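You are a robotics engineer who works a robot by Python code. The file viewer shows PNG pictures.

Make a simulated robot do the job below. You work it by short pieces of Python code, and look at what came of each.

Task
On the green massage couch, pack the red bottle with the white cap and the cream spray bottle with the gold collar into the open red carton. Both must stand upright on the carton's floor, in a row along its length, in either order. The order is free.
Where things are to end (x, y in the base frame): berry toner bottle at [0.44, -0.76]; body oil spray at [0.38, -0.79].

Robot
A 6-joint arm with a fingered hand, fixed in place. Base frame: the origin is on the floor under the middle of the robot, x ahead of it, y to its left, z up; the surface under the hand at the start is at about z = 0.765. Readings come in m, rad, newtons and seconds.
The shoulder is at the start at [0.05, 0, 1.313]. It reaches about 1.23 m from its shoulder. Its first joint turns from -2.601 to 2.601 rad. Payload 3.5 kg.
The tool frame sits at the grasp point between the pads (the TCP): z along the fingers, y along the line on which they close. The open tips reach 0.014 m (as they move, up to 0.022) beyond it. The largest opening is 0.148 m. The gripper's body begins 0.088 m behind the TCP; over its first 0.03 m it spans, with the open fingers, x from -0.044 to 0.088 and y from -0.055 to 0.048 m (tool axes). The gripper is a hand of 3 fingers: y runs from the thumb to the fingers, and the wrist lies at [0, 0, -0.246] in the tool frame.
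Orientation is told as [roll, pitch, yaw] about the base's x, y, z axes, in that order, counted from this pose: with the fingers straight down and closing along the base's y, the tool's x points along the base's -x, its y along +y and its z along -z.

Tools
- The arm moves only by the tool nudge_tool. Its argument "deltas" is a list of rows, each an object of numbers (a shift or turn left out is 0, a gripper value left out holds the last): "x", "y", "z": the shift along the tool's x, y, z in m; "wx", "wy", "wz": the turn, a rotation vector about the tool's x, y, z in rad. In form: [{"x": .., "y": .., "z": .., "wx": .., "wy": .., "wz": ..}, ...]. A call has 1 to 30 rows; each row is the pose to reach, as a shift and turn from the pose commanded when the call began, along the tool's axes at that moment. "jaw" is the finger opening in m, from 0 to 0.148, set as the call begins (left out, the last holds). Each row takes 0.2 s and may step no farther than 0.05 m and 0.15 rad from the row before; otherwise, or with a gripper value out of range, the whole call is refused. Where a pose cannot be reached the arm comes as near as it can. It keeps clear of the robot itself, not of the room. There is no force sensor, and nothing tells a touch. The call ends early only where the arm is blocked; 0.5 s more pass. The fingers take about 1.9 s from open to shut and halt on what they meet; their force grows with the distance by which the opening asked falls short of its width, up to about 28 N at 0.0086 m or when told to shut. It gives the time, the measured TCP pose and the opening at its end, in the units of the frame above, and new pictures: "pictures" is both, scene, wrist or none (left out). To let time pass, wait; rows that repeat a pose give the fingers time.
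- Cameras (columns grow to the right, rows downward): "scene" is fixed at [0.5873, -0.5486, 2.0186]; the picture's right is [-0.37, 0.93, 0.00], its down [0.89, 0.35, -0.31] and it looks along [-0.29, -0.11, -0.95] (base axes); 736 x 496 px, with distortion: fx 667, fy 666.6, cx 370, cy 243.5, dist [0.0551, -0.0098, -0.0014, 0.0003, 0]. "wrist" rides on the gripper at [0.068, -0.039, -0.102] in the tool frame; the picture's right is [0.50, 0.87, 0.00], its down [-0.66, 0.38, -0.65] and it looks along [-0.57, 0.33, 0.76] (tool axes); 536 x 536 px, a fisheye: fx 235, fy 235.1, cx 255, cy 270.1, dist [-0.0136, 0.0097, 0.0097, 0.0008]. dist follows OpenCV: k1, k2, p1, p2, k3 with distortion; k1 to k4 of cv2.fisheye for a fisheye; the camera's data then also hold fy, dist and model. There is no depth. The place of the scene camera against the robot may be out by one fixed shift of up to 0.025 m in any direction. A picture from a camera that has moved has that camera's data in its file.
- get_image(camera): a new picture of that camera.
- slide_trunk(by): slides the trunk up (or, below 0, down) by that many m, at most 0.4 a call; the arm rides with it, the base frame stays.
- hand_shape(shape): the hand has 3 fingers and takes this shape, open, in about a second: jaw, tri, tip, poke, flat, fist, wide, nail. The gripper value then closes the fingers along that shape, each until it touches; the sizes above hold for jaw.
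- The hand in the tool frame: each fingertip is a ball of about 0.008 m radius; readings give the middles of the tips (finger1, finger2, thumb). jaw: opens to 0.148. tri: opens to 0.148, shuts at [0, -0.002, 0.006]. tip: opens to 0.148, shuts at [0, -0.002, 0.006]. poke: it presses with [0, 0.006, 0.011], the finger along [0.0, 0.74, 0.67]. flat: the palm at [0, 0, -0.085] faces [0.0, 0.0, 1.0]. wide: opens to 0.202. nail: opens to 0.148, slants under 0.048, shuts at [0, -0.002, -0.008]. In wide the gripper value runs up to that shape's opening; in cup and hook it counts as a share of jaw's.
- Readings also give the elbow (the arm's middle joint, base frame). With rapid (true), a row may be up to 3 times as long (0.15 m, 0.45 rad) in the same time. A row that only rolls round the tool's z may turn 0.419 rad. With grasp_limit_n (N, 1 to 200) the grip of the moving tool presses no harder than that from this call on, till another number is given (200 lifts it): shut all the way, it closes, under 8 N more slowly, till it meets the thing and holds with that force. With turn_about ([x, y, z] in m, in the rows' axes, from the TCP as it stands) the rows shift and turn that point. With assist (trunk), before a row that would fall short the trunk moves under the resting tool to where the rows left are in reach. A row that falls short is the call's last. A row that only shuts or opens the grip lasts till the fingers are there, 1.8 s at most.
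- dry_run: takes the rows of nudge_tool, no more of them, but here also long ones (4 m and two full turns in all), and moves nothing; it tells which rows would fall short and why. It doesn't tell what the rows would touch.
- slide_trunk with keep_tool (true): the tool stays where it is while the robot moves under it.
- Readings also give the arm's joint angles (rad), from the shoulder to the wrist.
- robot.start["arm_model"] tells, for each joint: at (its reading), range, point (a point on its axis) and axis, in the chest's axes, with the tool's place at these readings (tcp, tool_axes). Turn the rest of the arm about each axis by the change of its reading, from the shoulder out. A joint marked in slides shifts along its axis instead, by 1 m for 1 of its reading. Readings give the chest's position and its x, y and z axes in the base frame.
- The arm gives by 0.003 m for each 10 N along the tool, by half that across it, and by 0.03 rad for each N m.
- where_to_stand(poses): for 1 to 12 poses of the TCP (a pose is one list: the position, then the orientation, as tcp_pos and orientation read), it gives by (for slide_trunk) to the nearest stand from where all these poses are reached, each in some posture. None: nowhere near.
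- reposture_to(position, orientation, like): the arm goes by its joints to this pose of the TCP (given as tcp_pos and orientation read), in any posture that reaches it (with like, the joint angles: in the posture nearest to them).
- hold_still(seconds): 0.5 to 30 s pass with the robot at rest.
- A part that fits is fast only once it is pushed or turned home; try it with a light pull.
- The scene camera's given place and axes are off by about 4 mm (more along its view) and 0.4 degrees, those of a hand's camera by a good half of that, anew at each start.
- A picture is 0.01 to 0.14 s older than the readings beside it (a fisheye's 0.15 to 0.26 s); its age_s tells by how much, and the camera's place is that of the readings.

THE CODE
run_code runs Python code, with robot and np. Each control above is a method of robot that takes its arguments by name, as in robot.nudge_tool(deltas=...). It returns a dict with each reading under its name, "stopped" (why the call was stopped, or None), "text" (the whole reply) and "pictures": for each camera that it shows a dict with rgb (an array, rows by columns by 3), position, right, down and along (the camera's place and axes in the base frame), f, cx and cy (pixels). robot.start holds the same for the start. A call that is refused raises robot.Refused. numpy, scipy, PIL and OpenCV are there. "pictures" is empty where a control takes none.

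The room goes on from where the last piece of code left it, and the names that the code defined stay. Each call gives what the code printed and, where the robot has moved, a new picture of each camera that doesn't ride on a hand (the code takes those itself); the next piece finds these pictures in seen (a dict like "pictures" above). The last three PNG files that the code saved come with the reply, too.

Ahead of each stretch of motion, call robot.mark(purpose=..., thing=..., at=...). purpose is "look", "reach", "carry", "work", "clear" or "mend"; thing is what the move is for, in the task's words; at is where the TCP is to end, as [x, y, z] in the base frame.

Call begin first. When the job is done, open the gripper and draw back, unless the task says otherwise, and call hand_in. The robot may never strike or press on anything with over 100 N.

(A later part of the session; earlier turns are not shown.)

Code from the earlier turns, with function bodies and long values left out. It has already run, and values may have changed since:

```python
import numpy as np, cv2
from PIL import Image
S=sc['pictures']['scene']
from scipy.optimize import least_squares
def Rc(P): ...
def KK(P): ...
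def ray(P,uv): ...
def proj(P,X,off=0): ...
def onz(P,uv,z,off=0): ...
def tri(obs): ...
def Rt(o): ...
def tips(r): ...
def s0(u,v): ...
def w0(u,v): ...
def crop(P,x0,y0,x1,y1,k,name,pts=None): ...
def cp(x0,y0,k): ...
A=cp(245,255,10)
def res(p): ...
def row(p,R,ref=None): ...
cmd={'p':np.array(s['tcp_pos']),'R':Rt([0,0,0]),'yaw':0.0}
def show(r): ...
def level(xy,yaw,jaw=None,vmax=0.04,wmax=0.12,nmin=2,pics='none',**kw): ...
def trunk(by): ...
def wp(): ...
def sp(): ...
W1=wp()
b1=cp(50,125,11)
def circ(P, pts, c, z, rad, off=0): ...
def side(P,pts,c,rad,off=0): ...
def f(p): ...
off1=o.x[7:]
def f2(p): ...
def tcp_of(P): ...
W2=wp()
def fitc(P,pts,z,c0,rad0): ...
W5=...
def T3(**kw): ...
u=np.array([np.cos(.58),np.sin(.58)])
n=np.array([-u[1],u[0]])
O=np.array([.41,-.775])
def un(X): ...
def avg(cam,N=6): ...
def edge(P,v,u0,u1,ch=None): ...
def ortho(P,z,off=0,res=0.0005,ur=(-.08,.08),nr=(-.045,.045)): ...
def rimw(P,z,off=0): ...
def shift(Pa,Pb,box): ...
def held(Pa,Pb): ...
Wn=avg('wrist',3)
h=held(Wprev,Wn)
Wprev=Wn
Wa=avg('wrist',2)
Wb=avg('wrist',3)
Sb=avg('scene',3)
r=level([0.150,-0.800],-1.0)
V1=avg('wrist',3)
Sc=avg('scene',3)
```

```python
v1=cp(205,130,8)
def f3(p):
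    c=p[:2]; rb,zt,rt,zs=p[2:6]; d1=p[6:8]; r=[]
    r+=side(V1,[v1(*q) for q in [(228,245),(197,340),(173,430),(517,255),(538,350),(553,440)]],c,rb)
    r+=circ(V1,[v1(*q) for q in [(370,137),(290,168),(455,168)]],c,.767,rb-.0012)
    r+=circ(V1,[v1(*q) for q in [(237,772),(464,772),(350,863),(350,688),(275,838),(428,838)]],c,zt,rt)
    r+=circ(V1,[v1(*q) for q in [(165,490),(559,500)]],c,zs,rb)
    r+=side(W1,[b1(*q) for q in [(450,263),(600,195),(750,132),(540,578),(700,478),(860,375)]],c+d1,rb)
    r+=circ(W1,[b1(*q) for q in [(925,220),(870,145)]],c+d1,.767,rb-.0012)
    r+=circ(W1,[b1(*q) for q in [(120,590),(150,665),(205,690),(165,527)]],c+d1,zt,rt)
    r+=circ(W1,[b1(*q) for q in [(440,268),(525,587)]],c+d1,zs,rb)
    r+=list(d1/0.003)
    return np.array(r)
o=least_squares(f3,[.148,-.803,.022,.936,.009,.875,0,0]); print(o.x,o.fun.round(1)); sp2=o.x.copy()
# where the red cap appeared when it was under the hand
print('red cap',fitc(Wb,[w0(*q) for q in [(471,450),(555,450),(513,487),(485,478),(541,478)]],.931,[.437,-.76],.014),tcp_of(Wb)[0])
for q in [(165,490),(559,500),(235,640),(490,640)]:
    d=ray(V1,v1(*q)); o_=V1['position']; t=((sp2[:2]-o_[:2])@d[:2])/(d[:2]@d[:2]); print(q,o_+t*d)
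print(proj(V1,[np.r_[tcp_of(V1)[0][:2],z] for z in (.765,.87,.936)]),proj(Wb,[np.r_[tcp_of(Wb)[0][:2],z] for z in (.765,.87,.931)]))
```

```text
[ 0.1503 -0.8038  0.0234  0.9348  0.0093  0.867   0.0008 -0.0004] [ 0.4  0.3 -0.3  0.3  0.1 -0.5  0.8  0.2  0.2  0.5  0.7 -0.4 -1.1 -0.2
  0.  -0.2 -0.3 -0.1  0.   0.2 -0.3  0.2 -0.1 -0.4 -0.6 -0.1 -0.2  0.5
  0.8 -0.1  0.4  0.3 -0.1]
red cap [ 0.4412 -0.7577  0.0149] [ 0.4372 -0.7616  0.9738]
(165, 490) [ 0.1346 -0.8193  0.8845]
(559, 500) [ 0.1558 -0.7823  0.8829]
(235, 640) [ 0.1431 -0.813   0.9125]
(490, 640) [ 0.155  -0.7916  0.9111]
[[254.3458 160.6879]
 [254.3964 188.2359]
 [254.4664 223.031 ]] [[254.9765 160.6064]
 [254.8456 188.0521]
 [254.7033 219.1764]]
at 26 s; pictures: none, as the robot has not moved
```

```python
r=level(cmd['p'][:2]+[-0.0013,-0.0043],-1.0,nmin=1)
r=trunk(0.874-cmd['p'][2])
V2=avg('wrist',3); print(tcp_of(V2))
Image.fromarray(V2['rgb']).resize((1072,1072),Image.LANCZOS).save('w.png')
def horiz(P,rows,l,rr):
    # azimuth centre and half-angle of an upright cylinder from its outline
    out=[]
    for v in rows:
        a,b=edge(P,v,*l),edge(P,v,*rr); da,db=ray(P,(a,v)),ray(P,(b,v))
        aa,ab=np.arctan2(da[1],da[0]),np.arctan2(db[1],db[0]); out.append((v,a,b,(a+b)/2,np.sin(abs(aa-ab)/2)))
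    return np.array(out)
for nm,P in (('W2',W2),('W5',W5),('V2',V2)): print(nm); print(horiz(P,(185,190,195,200,205,210),(216,236),(275,297)))
```

```text
{'stopped': None, 'time': 27.1, 'tcp_pos': [0.1469, -0.8031, 0.9729], 'orientation': [0.003, -0.002, -0.997], 'gripper_width': 0.0878, 'joint angles': [1.45, 0.0, 0.185, 0.185, 0.003, -1.571, -2.026]}
{'stopped': None, 'time': 28.7, 'tcp_pos': [0.1462, -0.8023, 0.8736], 'orientation': [0.003, -0.002, -0.997], 'gripper_width': 0.0878, 'joint angles': [1.45, 0.0, 0.185, 0.185, 0.003, -1.571, -2.026]}
(array([ 0.1471, -0.8029,  0.8725]), array([ 0.0022, -0.0015, -0.9959]))
W2
[[185.     229.4466 280.041  254.7438   0.2933]
 [190.     228.1855 281.3718 254.7786   0.2924]
 [195.     227.0045 282.8379 254.9212   0.292 ]
 [200.     225.7844 283.9722 254.8783   0.2905]
 [205.     224.2845 285.2238 254.7542   0.2909]
 [210.     223.1187 286.5875 254.8531   0.2906]]
W5
[[185.     230.0962 281.0358 255.566    0.2946]
 [190.     228.9149 282.5227 255.7188   0.2941]
 [195.     228.2788 283.9769 256.1278   0.2909]
 [200.     226.4508 285.2659 255.8584   0.2929]
 [205.     225.1626 286.4416 255.8021   0.292 ]
 [210.     223.7346 287.6362 255.6854   0.292 ]]
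V2
[[185.     232.204  278.9424 255.5732   0.2734]
 [190.     235.9739 281.1699 258.5719   0.2515]
 [195.     231.2319 282.4491 256.8405   0.2702]
 [200.     228.8985 283.8283 256.3634   0.276 ]
 [205.     227.5816 284.7998 256.1907   0.2751]
 [210.     226.6086 286.3156 256.4621   0.2751]]
at 29 s; pictures: scene, w.png
```

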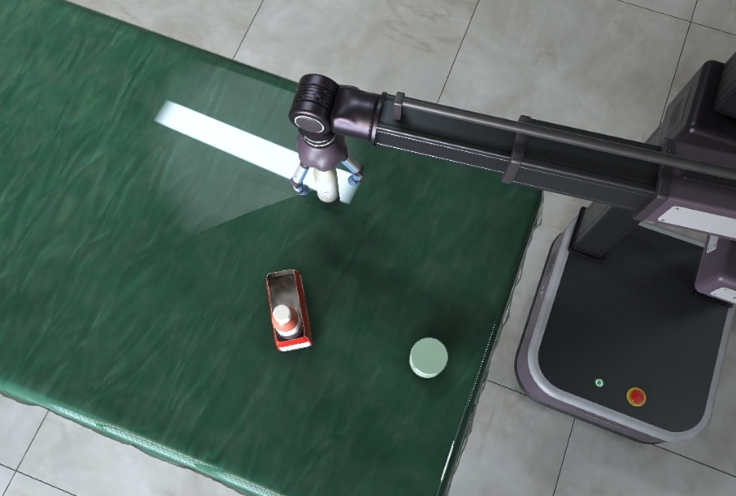

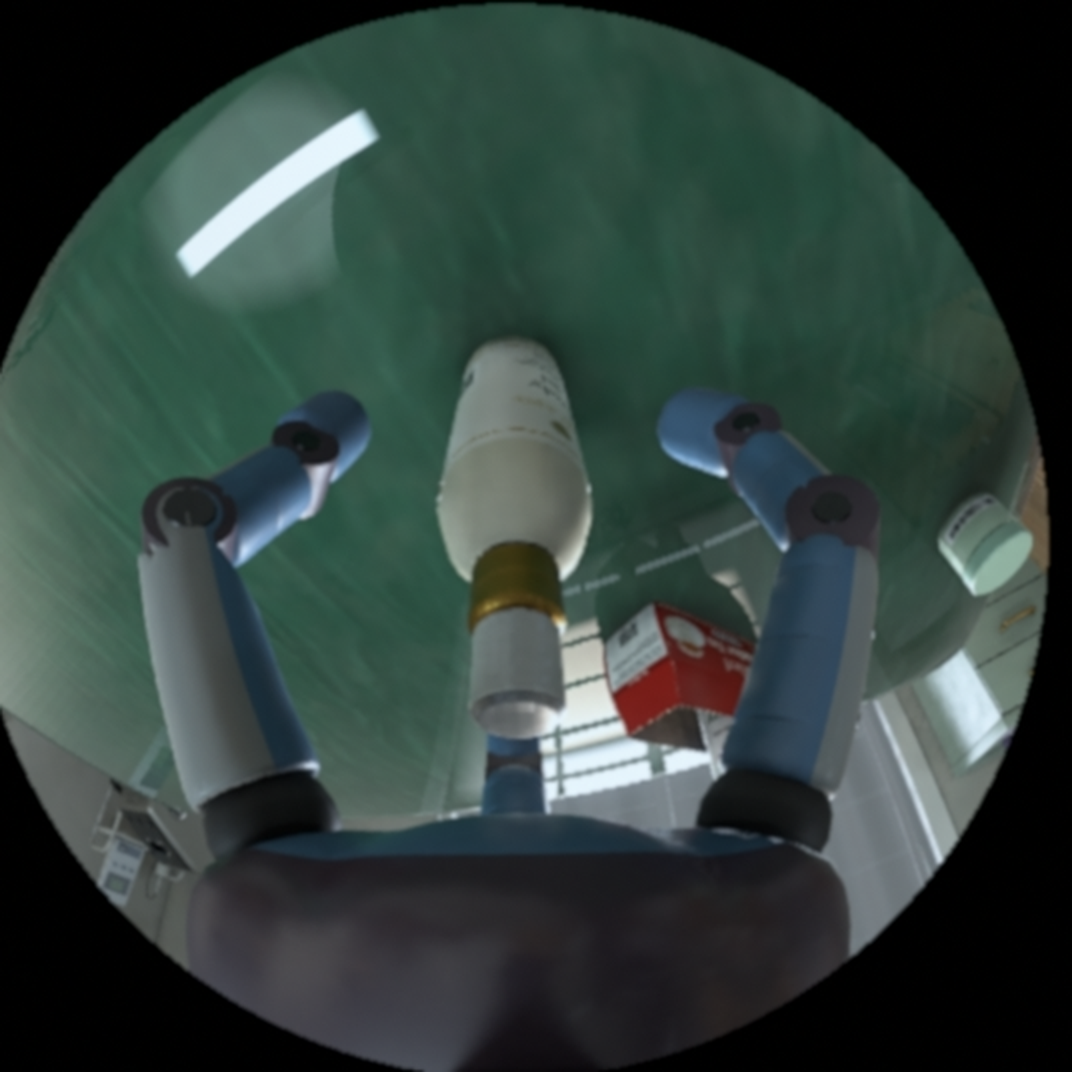

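```python
r=robot.nudge_tool(deltas=[{}],jaw=0.0); show(r); print(r['fingertips'])
V3=avg('wrist',3); print(tcp_of(V3))
if 0.03<r['gripper_width']<0.05:
    robot.mark(purpose='carry',thing='cream spray bottle with the gold collar',at=[0.384,-0.794,0.874])
    r=trunk(0.106)
V4=avg('wrist',3); print(tcp_of(V4))
for nm,P in (('V2',V2),('V3',V3),('V4',V4)): print(nm); print(horiz(P,(180,185,200,205,210),(220,240),(273,294)))
for a,b in ((V2,V3),(V3,V4)): print([shift(a,b,bx) for bx in [(238,164,275,180),(255,180,280,205),(238,262,280,285),(238,290,280,315),(238,335,280,360)]])
Image.fromarray(np.hstack([cv2.resize(P['rgb'][150:380,195:320],None,fx=4,fy=4,interpolation=cv2.INTER_CUBIC) for P in (V2,V3,V4)])).save('a.png')
```

```text
{'stopped': None, 'time': 31.4, 'tcp_pos': [0.1461, -0.8024, 0.8736], 'orientation': [0.003, -0.002, -0.997], 'gripper_width': 0.0402, 'joint angles': [1.45, 0.0, 0.185, 0.185, 0.002, -1.571, -2.026]}
[[0.0233, 0.0128, 0.0051], [-0.0231, 0.0137, 0.0048], [0.0003, -0.0261, 0.0049]]
(array([ 0.1471, -0.8029,  0.8725]), array([ 0.0022, -0.0011, -0.9959]))
{'stopped': None, 'time': 33.0, 'tcp_pos': [0.1483, -0.8039, 0.9805], 'orientation': [0.001, -0.002, -0.997], 'gripper_width': 0.0402, 'joint angles': [1.45, 0.0, 0.185, 0.185, 0.002, -1.571, -2.026]}
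(array([ 0.1464, -0.8035,  0.9793]), array([ 0.001 , -0.0004, -0.9969]))
V2
[[180.     234.3997 276.8555 255.6276   0.2636]
 [185.     232.204  278.9424 255.5732   0.2734]
 [200.     228.8985 283.8283 256.3634   0.276 ]
 [205.     227.5816 284.7998 256.1907   0.2751]
 [210.     226.6086 286.3156 256.4621   0.2751]]
V3
[[180.     234.0503 276.934  255.4921   0.2663]
 [185.     231.3058 279.2583 255.2821   0.2803]
 [200.     228.3358 284.0573 256.1965   0.28  ]
 [205.     226.9059 285.3352 256.1206   0.2807]
 [210.     225.8616 286.6851 256.2734   0.2801]]
V4
[[180.     233.9158 277.5874 255.7516   0.2718]
 [185.     232.0564 279.7202 255.8883   0.2795]
 [200.     228.8743 284.298  256.5862   0.2793]
 [205.     227.369  285.5664 256.4677   0.2803]
 [210.     226.2532 286.9294 256.5913   0.2801]]
[array([ 0.05, -0.11,  1.  ]), array([0.01, 0.04, 0.97]), array([-0.18,  1.9 ,  0.99]), array([-0.51,  2.99,  0.97]), None]
[array([ 0.22, -1.95,  0.99]), array([1.97, 0.61, 0.91]), array([0.54, 1.45, 0.98]), array([0.63, 2.64, 0.87]), array([0.73, 2.6 , 0.94])]
at 33 s; pictures: scene, a.png
```

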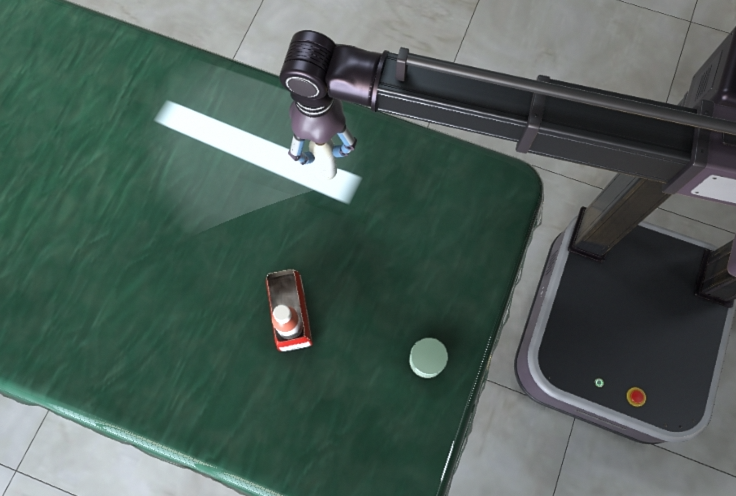

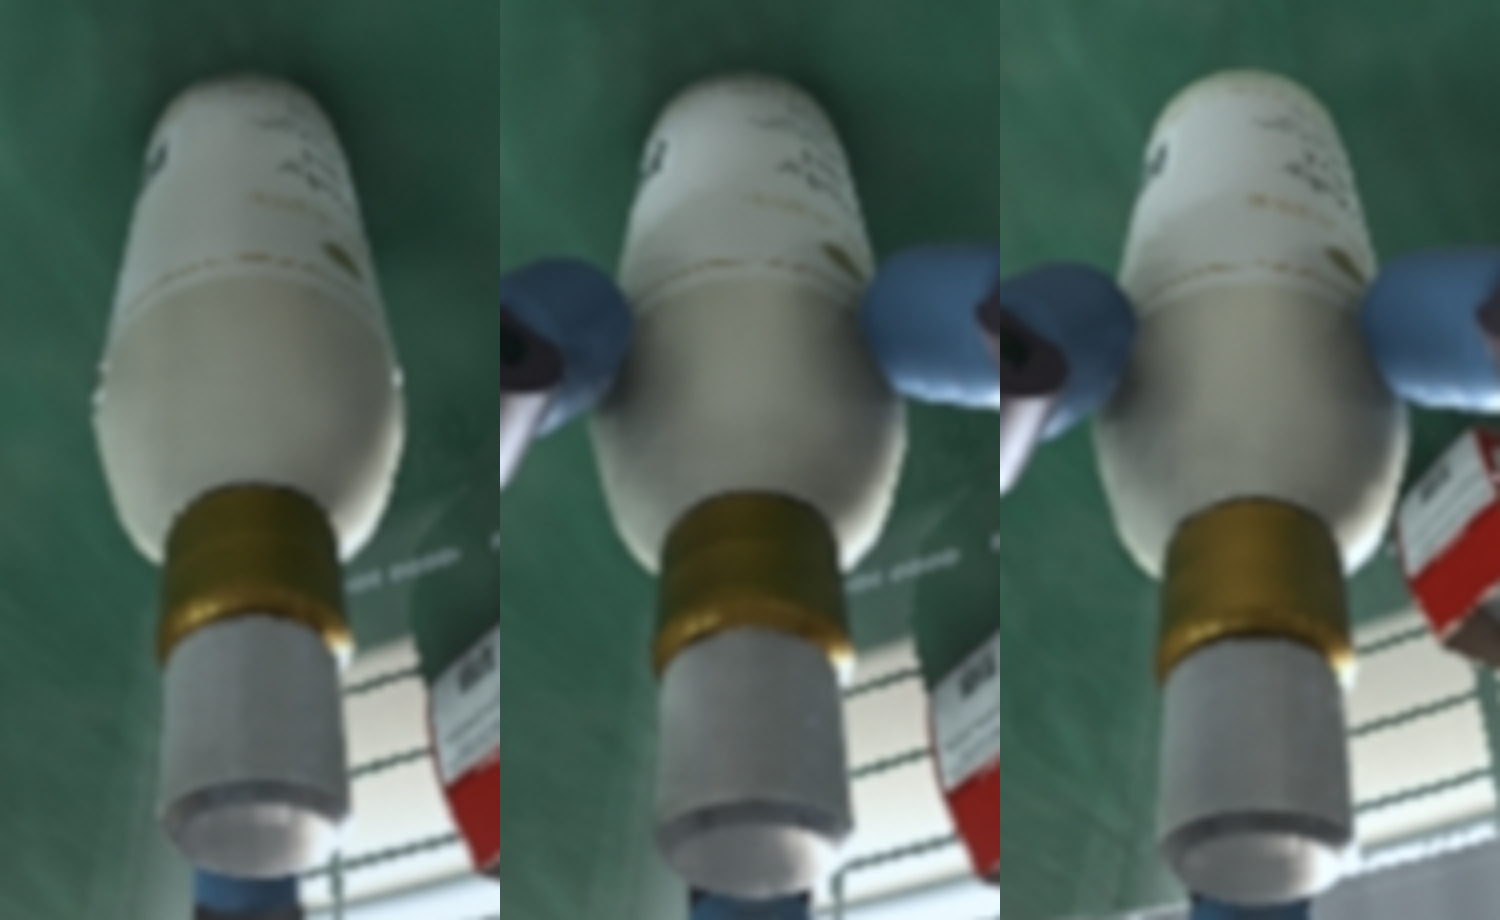

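```python
tgt=O-0.033*u-0.003*n; print(tgt)
r=level(tgt,-1.0)
V5=avg('wrist',4); Sd=avg('scene',3); print(tcp_of(V5),un(tcp_of(V5)[0]))
Image.fromarray(V5['rgb']).resize((1072,1072),Image.LANCZOS).save('w.png')
crop(V5,200,120,340,260,8,'a.png')
crop(Sd,245,235,335,365,8,'c.png')
print([shift(V4,V5,bx) for bx in [(255,180,280,205),(238,262,280,285),(238,290,280,315),(238,335,280,360)]])
```

```text
[ 0.384  -0.7956]
{'stopped': None, 'time': 35.3, 'tcp_pos': [0.3817, -0.7961, 0.9807], 'orientation': [0.001, -0.002, -0.997], 'gripper_width': 0.0402, 'joint angles': [1.176, 0.0, 0.211, 0.211, 0.002, -1.571, -1.751]}
(array([ 0.3821, -0.7958,  0.9795]), array([ 0.0005,  0.0001, -0.9967])) [-0.0347 -0.0021]
[array([0.51, 0.35, 0.95]), array([-0.19,  0.87,  0.9 ]), array([-0.57,  0.8 ,  0.61]), array([-1.04, -0.02,  0.92])]
at 35 s; pictures: scene, w.png, a.png, c.png
```

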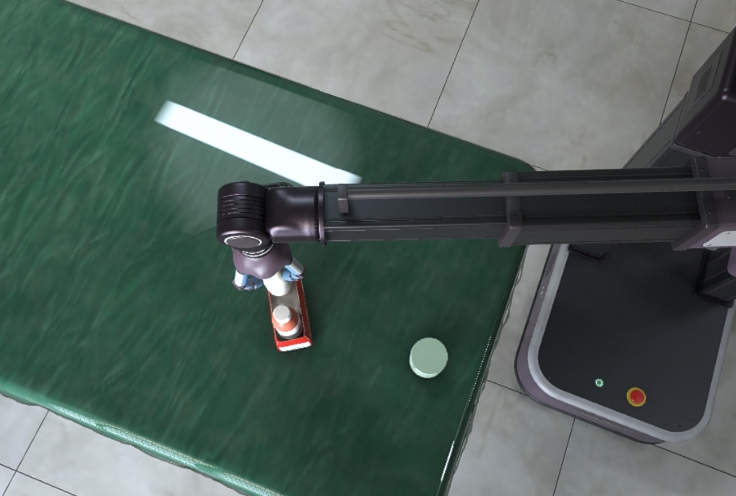

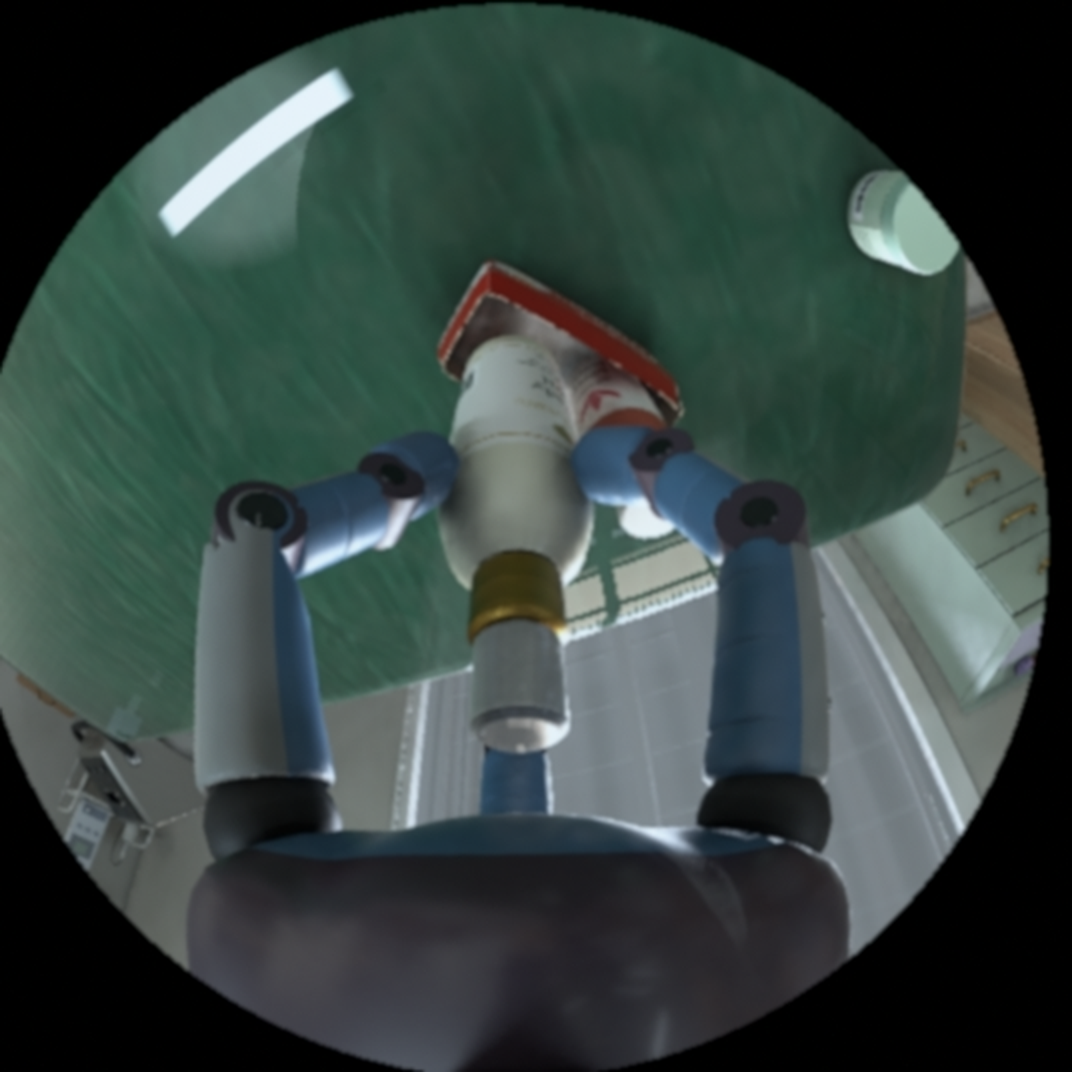

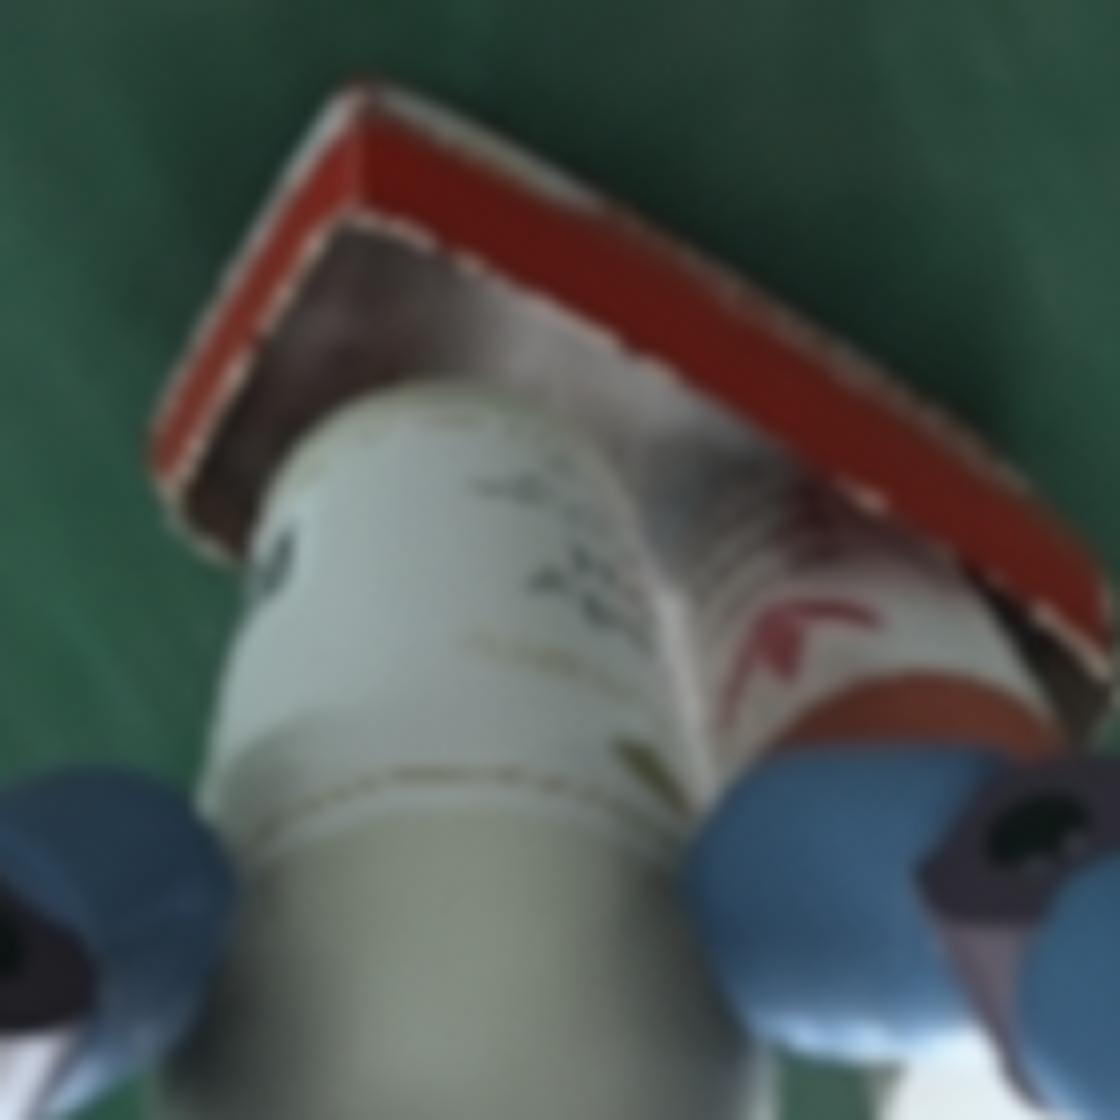

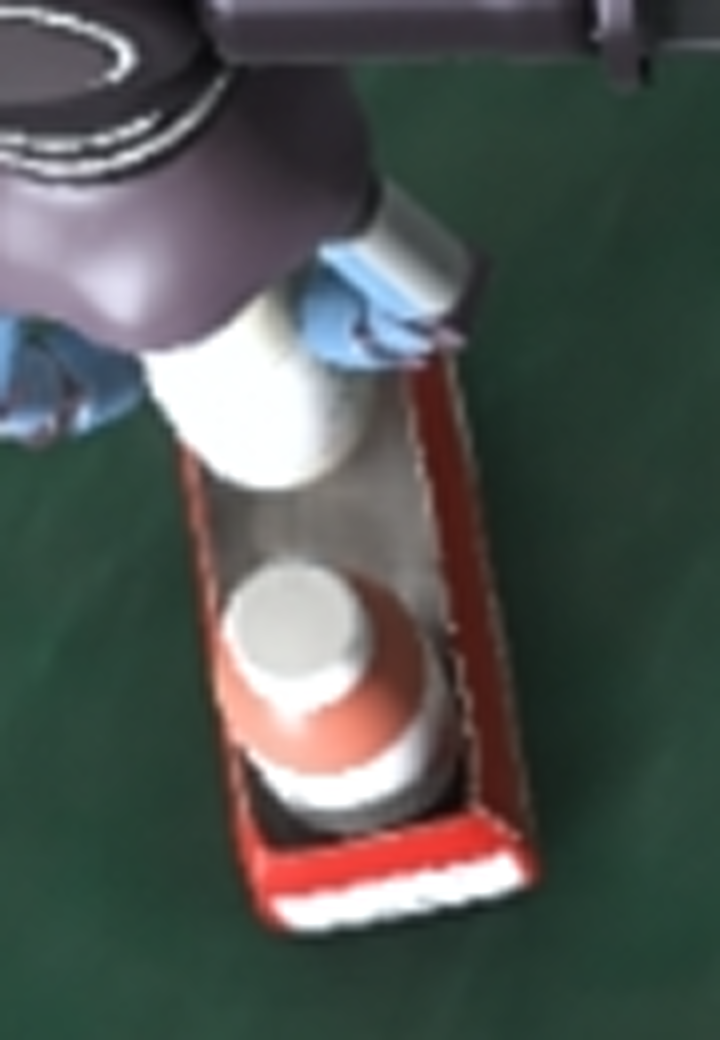

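```python
v5=cp(200,120,8); sd=cp(245,235,8)
for z in (.849,.852):
  print(z,'R',[un(onz(V5,v5(*q),z)) for q in [(410,235),(520,292),(600,335),(665,372),(870,498)]])
  print('end',[un(onz(V5,v5(*q),z)) for q in [(310,245),(260,330),(200,440)]],'L',[un(onz(V5,v5(*q),z)) for q in [(190,535),(228,560)]])
zb=.765+.106+.003+.002
pts=[v5(*q) for q in [(440,380),(360,395),(520,393),(290,440),(590,437)]]
for rad in (.0205,.0215):
    o=least_squares(lambda p:circ(V5,pts,p,zb,rad),[.382,-.795]); print('wrist base',rad,un(o.x),o.fun)
# scene
print('scene rim R',[un(onz(Sd,sd(*q),.85,off1)) for q in [(412,400),(422,470),(440,560)]],'L',[un(onz(Sd,sd(*q),.85,off1)) for q in [(192,460),(205,540),(212,590)]])
print('scene end',[un(onz(S,A(*q),.85,off1)) for q in [(300,175),(400,155)]],[un(onz(S,A(*q),.85,off1)) for q in [(400,850),(520,825)]])
pts=[sd(*q) for q in [(270,490),(215,472),(330,468),(365,420),(185,440)]]
for rad in (.0205,.0215):
    o=least_squares(lambda p:circ(Sd,pts,p,zb,rad,off1),[.382,-.795]); print('scene base',rad,un(o.x),o.fun)
print('red cap scene',un(onz(Sd,sd(295,620),.932,off1)))
```

```text
0.849 R [array([-0.0539,  0.0241]), array([-0.0386,  0.0244]), array([-0.0273,  0.0246]), array([-0.0177,  0.0246]), array([0.0143, 0.0245])]
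end [array([-0.0639,  0.0172]), array([-0.0642,  0.0044]), array([-0.0641, -0.0123])] L [array([-0.0594, -0.0248]), array([-0.0533, -0.0256])]
0.852 R [array([-0.0542,  0.0247]), array([-0.0391,  0.0249]), array([-0.0279,  0.0251]), array([-0.0184,  0.0252]), array([0.0132, 0.025 ])]
end [array([-0.0641,  0.0178]), array([-0.0643,  0.0052]), array([-0.0642, -0.0113])] L [array([-0.0595, -0.0236]), array([-0.0536, -0.0244])]
wrist base 0.0205 [-0.0351 -0.0013] [-0.6381 -0.2368 -0.1591  0.8316  0.7924]
wrist base 0.0215 [-0.0345 -0.0023] [-0.4562 -0.1707 -0.0948  0.5597  0.5211]
scene rim R [array([-0.0326,  0.0327]), array([-0.0163,  0.0321]), array([0.0048, 0.0325])] L [array([-0.029 , -0.0177]), array([-0.0104, -0.0178]), array([ 0.0011, -0.018 ])]
scene end [array([-0.0635, -0.0013]), array([-0.0635,  0.0169])] [array([ 0.0609, -0.0038]), array([0.0609, 0.0174])]
scene base 0.0205 [-0.0319  0.0044] [-0.0055 -0.1098 -0.0827  0.2149  0.2456]
scene base 0.0215 [-0.0332  0.0046] [ 0.164  -0.1141 -0.0303 -0.0867 -0.0412]
red cap scene [0.0312 0.006 ]
at 35 s; pictures: none, as the robot has not moved
```

```python
r=level(cmd['p'][:2]+0.0022*n+0.001*u,-1.0,nmin=1)
V6=avg('wrist',4); Se=avg('scene',3)
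print('carton shift in picture',shift(V5,V6,(232,128,275,156)),'bottle in scene',shift(Sd,Se,(262,280,292,300)))
sh=shift(V5,V6,(232,128,275,156))
if sh is not None and -4<sh[1]<0.5 or True:
    d=un(onz(V6,(np.array(v5(520,292))+sh[:2]),.85))-un(onz(V5,v5(520,292),.85)); print('apparent carton drift',d,'tcp',un(tcp_of(V6)[0]))
    rel=un(onz(V5,v5(520,292),.85))-un(onz(V5,(np.array(v5(520,292))+sh[:2]),.85)); print('hand moved by',rel)
if 0.0005<rel[1]<0.004:
    r=trunk(-0.045)
    V7=avg('wrist',3); Sf=avg('scene',3)
    print([shift(V6,V7,bx) for bx in [(255,180,280,205),(238,262,280,285),(238,290,280,315),(238,335,280,360)]])
    print('carton in scene',shift(Sd,Sf,(275,335,315,355)))
    crop(V7,200,120,360,270,7,'a.png'); crop(Sf,245,235,335,365,8,'c.png')
```

```text
{'stopped': None, 'time': 35.8, 'tcp_pos': [0.3815, -0.793, 0.9805], 'orientation': [0.003, -0.002, -0.997], 'gripper_width': 0.0402, 'joint angles': [1.175, 0.0, 0.209, 0.209, 0.003, -1.571, -1.749]}
carton shift in picture [-2.39 -0.96  0.96] bottle in scene [1.29 0.73 1.  ]
apparent carton drift [-0.0012  0.0007] tcp [-0.0334 -0.0009]
hand moved by [0.0025 0.0003]
at 36 s; pictures: scene
```

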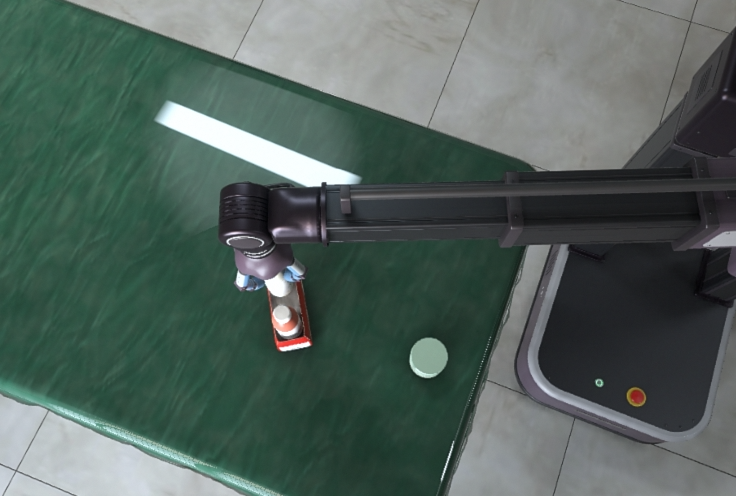

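```python
V6=avg('wrist',4); Se=avg('scene',4)
print([shift(V5,V6,bx) for bx in [(232,128,275,156),(235,142,256,156),(214,165,228,195),(320,180,342,212),(420,80,470,140),(80,30,180,120)]])
print('bottle in hand',[shift(V5,V6,bx) for bx in [(240,164,270,178),(255,180,280,205),(238,262,280,285),(238,335,280,360)]])
crop(V6,200,120,340,260,8,'a.png'); crop(Se,245,235,335,365,8,'c.png')
```

```text
[array([-2.37, -0.95,  0.96]), array([-2.7 , -1.04,  0.91]), array([-2.18, -1.16,  0.89]), array([-1.36, -0.53,  0.92]), array([-1.18, -1.24,  1.  ]), array([-0.56, -0.28,  1.  ])]
bottle in hand [array([-0.53,  0.17,  0.99]), array([-0.1 , -0.06,  1.  ]), array([0.04, 0.07, 1.  ]), array([-0.1 , -0.09,  1.  ])]
at 36 s; pictures: a.png, c.png
```

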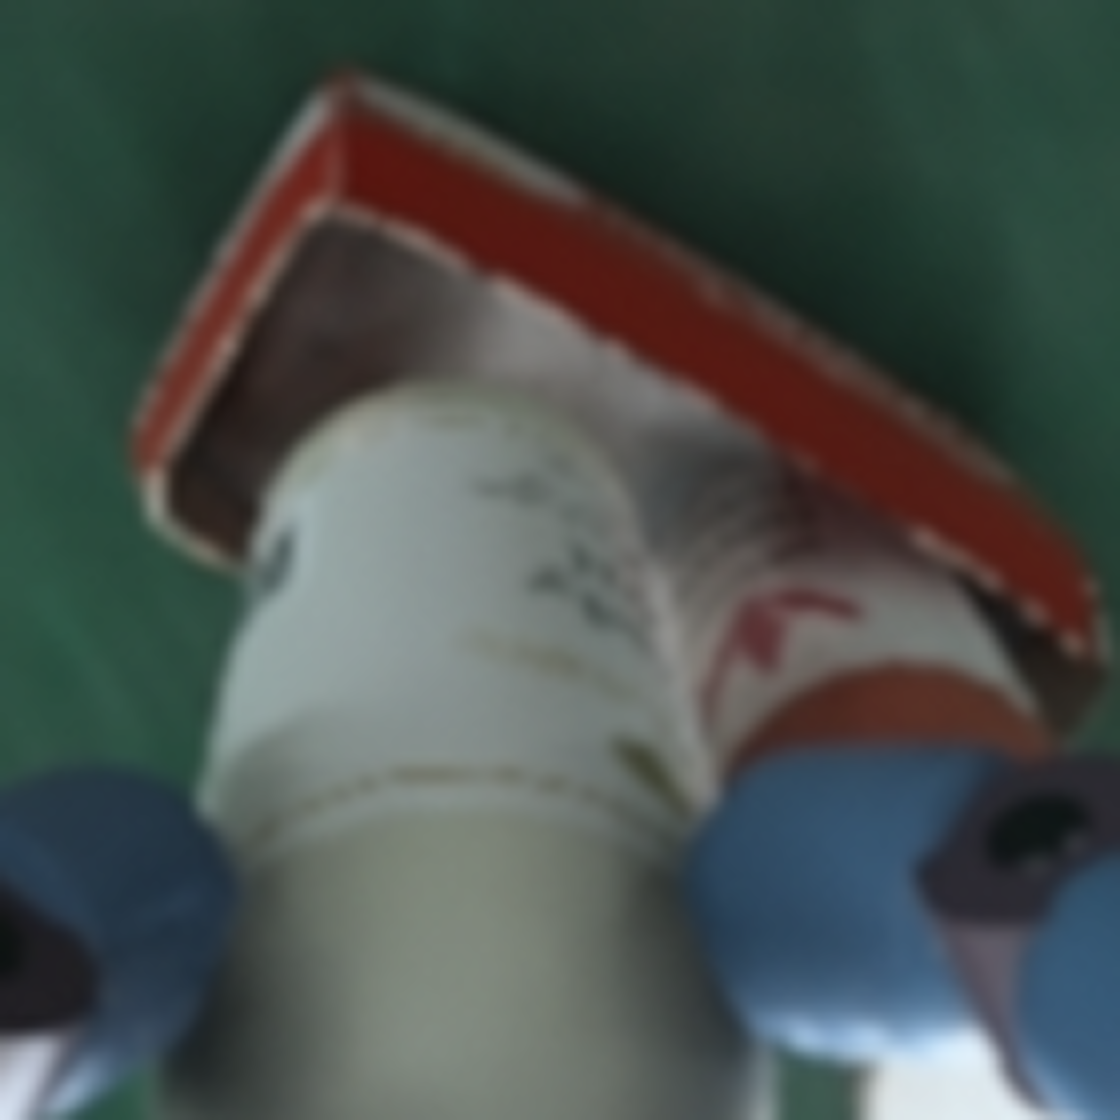

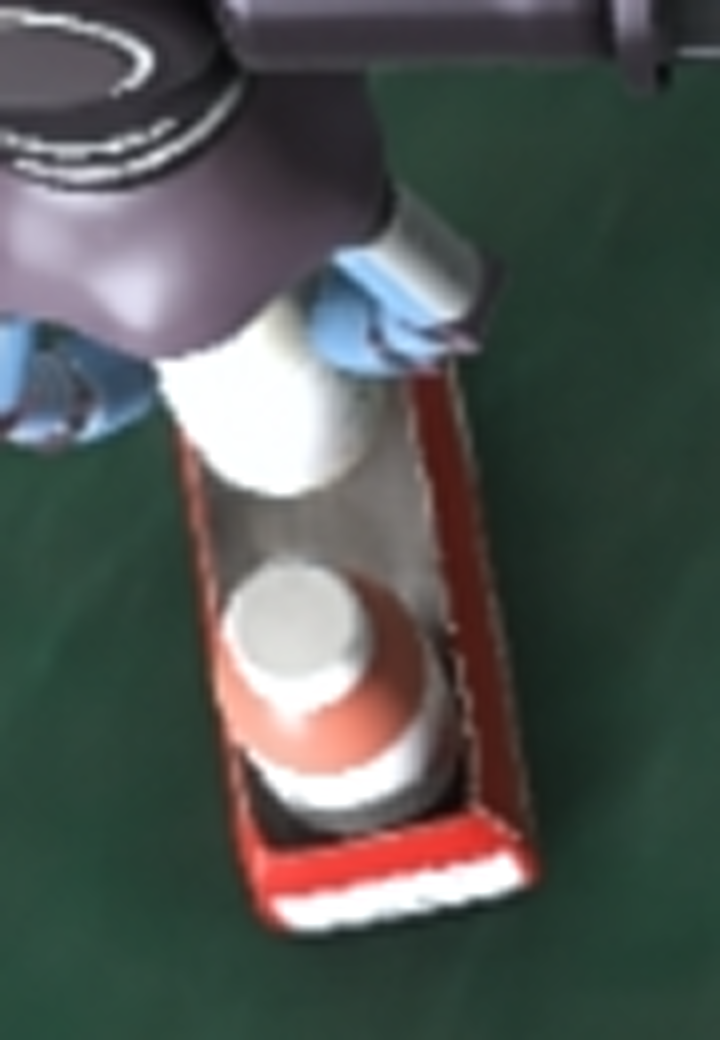

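```python
bxs=[(255,180,280,205),(238,262,280,285),(238,335,280,360)]
r=trunk(-0.042)
V7=avg('wrist',3); Sf=avg('scene',3)
h=[shift(V6,V7,bx) for bx in bxs]; cs=shift(Se,Sf,(275,335,315,355)); print(h,'carton in scene',cs)
crop(V7,200,120,360,270,7,'a.png')
if np.abs(h[1][:2]).max()<0.7 and np.abs(cs[:2]).max()<0.5 and abs(r['gripper_width']-0.0402)<0.0008:
    r=trunk(0.8725-cmd['p'][2]); print(r['chest position'])
    V8=avg('wrist',3); Sg=avg('scene',3)
    print([shift(V7,V8,bx) for bx in bxs],'carton in scene',shift(Se,Sg,(275,335,315,355)))
    Image.fromarray(V8['rgb']).resize((1072,1072),Image.LANCZOS).save('w.png'); crop(Sg,245,235,335,365,8,'c.png')
```

```text
{'stopped': None, 'time': 36.9, 'tcp_pos': [0.3827, -0.7922, 0.9388], 'orientation': [0.003, -0.002, -0.997], 'gripper_width': 0.0402, 'joint angles': [1.175, 0.0, 0.209, 0.209, 0.003, -1.571, -1.749]}
[array([-1.  ,  0.21,  0.96]), array([-0.04,  0.11,  1.  ]), array([0.17, 0.05, 0.99])] carton in scene [-0.01  0.01  1.  ]
{'stopped': None, 'time': 38.2, 'tcp_pos': [0.3814, -0.7921, 0.874], 'orientation': [0.0, -0.006, -0.996], 'gripper_width': 0.0415, 'joint angles': [1.175, 0.0, 0.209, 0.209, 0.002, -1.567, -1.751]}
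[-0.001, 0.0008, 1.1183]
[array([-4.63, -0.06,  0.57]), array([-0.47,  1.87,  0.99]), array([-0.01,  2.72,  0.79])] carton in scene [0.06 0.02 1.  ]
at 38 s; pictures: scene, a.png, w.png, c.png
```

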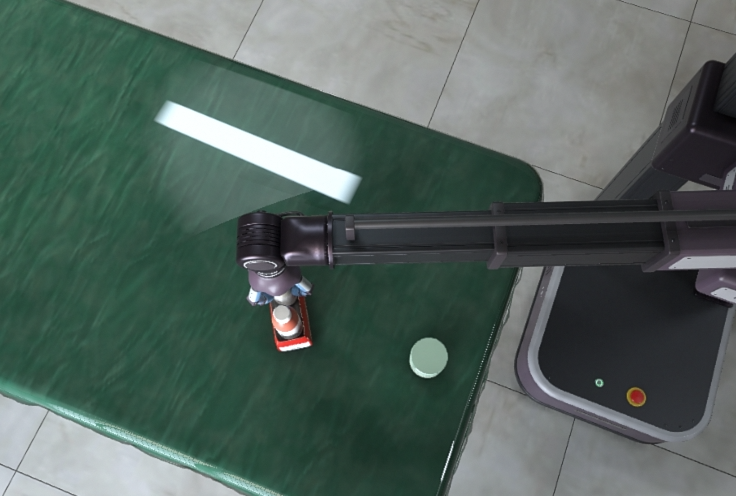

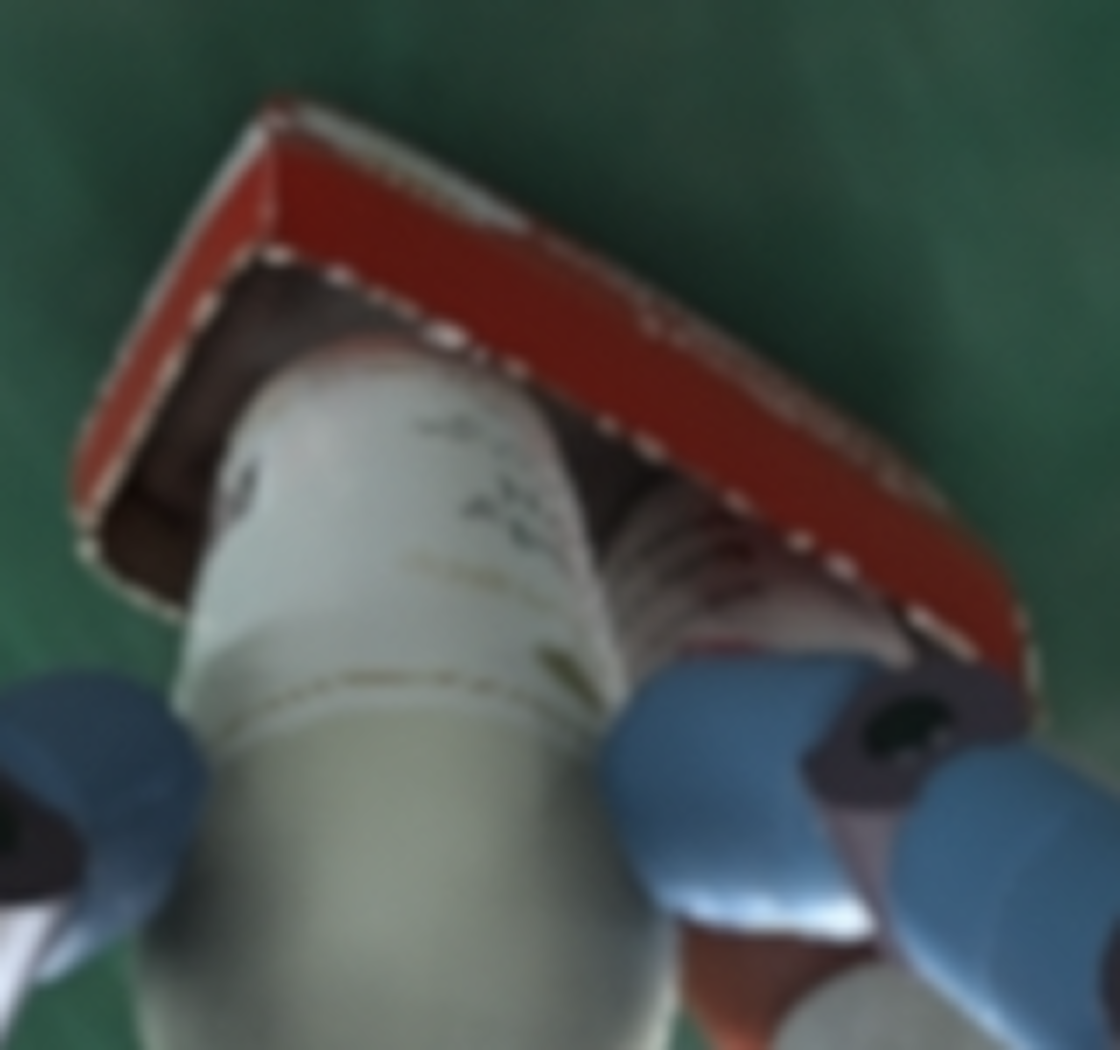

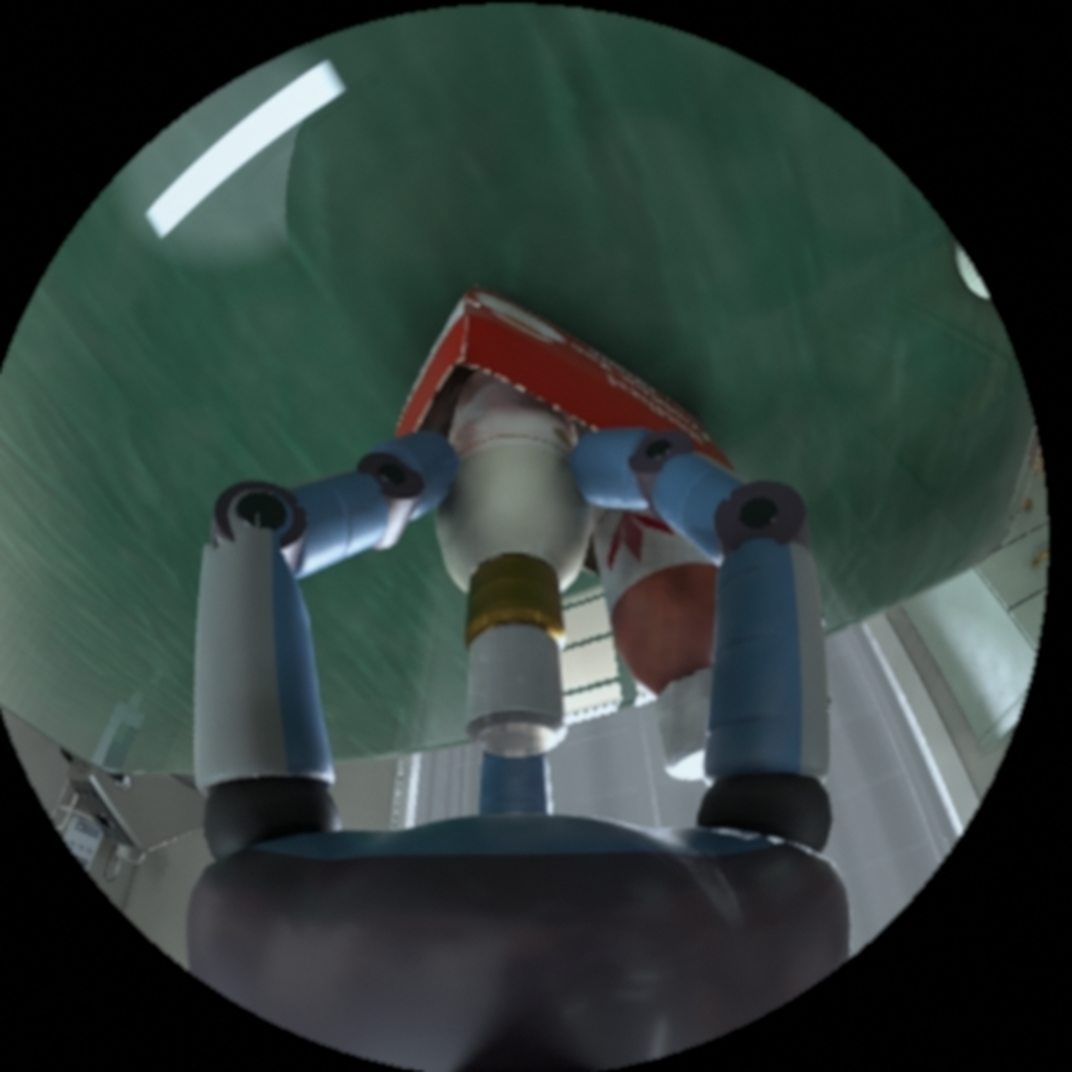

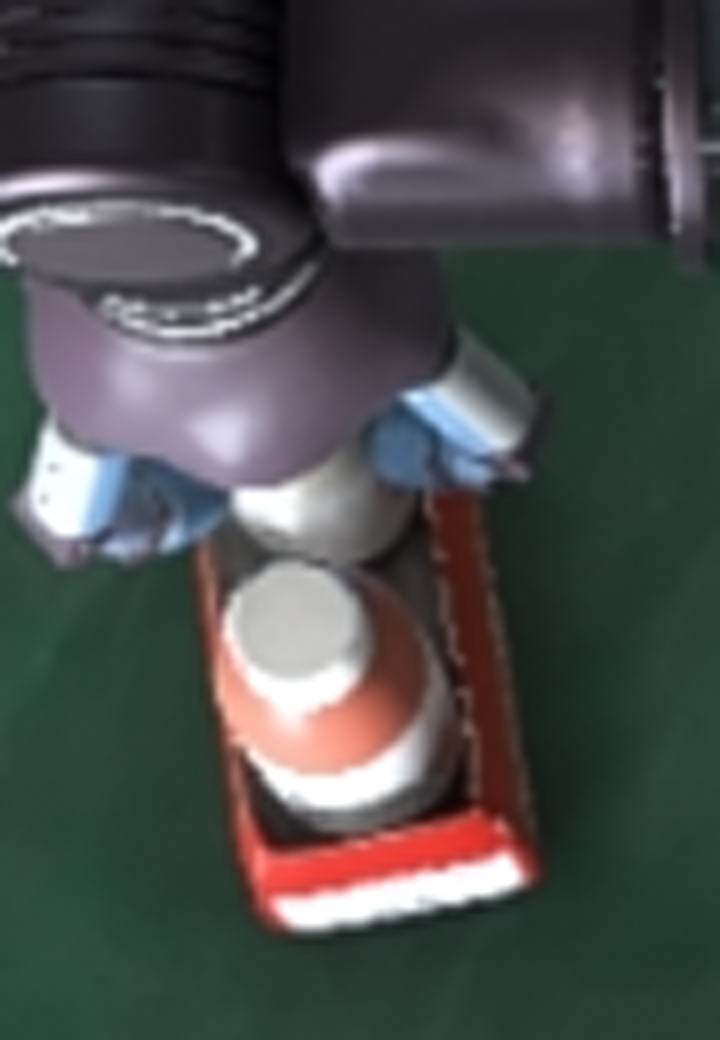

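```python
robot.mark(purpose='clear',thing='cream spray bottle with the gold collar',at=[0.384,-0.793,1.06])
r=robot.nudge_tool(deltas=[{}],jaw=0.09); show(r)
Va=avg('wrist',2)
if r['gripper_width']>0.08:
    r=trunk(0.188)
Vb=avg('wrist',4); Sh=avg('scene',4); print(tcp_of(Vb))
print('carton',shift(S,Sh,(275,338,315,355)),'jar',shift(S,Sh,(405,333,452,382)))
crop(Vb,195,110,345,240,7,'a.png'); crop(Sh,245,235,335,365,8,'c.png'); crop(Va,160,130,400,400,4,'b.png')
```

```text
{'stopped': None, 'time': 39.8, 'tcp_pos': [0.382, -0.7922, 0.8726], 'orientation': [0.003, 0.0, -0.996], 'gripper_width': 0.0882, 'joint angles': [1.175, 0.0, 0.209, 0.209, 0.002, -1.571, -1.749]}
{'stopped': None, 'time': 42.4, 'tcp_pos': [0.3821, -0.793, 1.0598], 'orientation': [0.004, 0.0, -0.996], 'gripper_width': 0.0882, 'joint angles': [1.175, 0.0, 0.209, 0.209, 0.002, -1.571, -1.749]}
(array([ 0.3813, -0.7926,  1.0594]), array([ 0.002 , -0.0012, -0.9959]))
carton [-0.02  0.03  1.  ] jar [ 0.03 -0.03  1.  ]
at 42 s; pictures: scene, a.png, c.png, b.png
```

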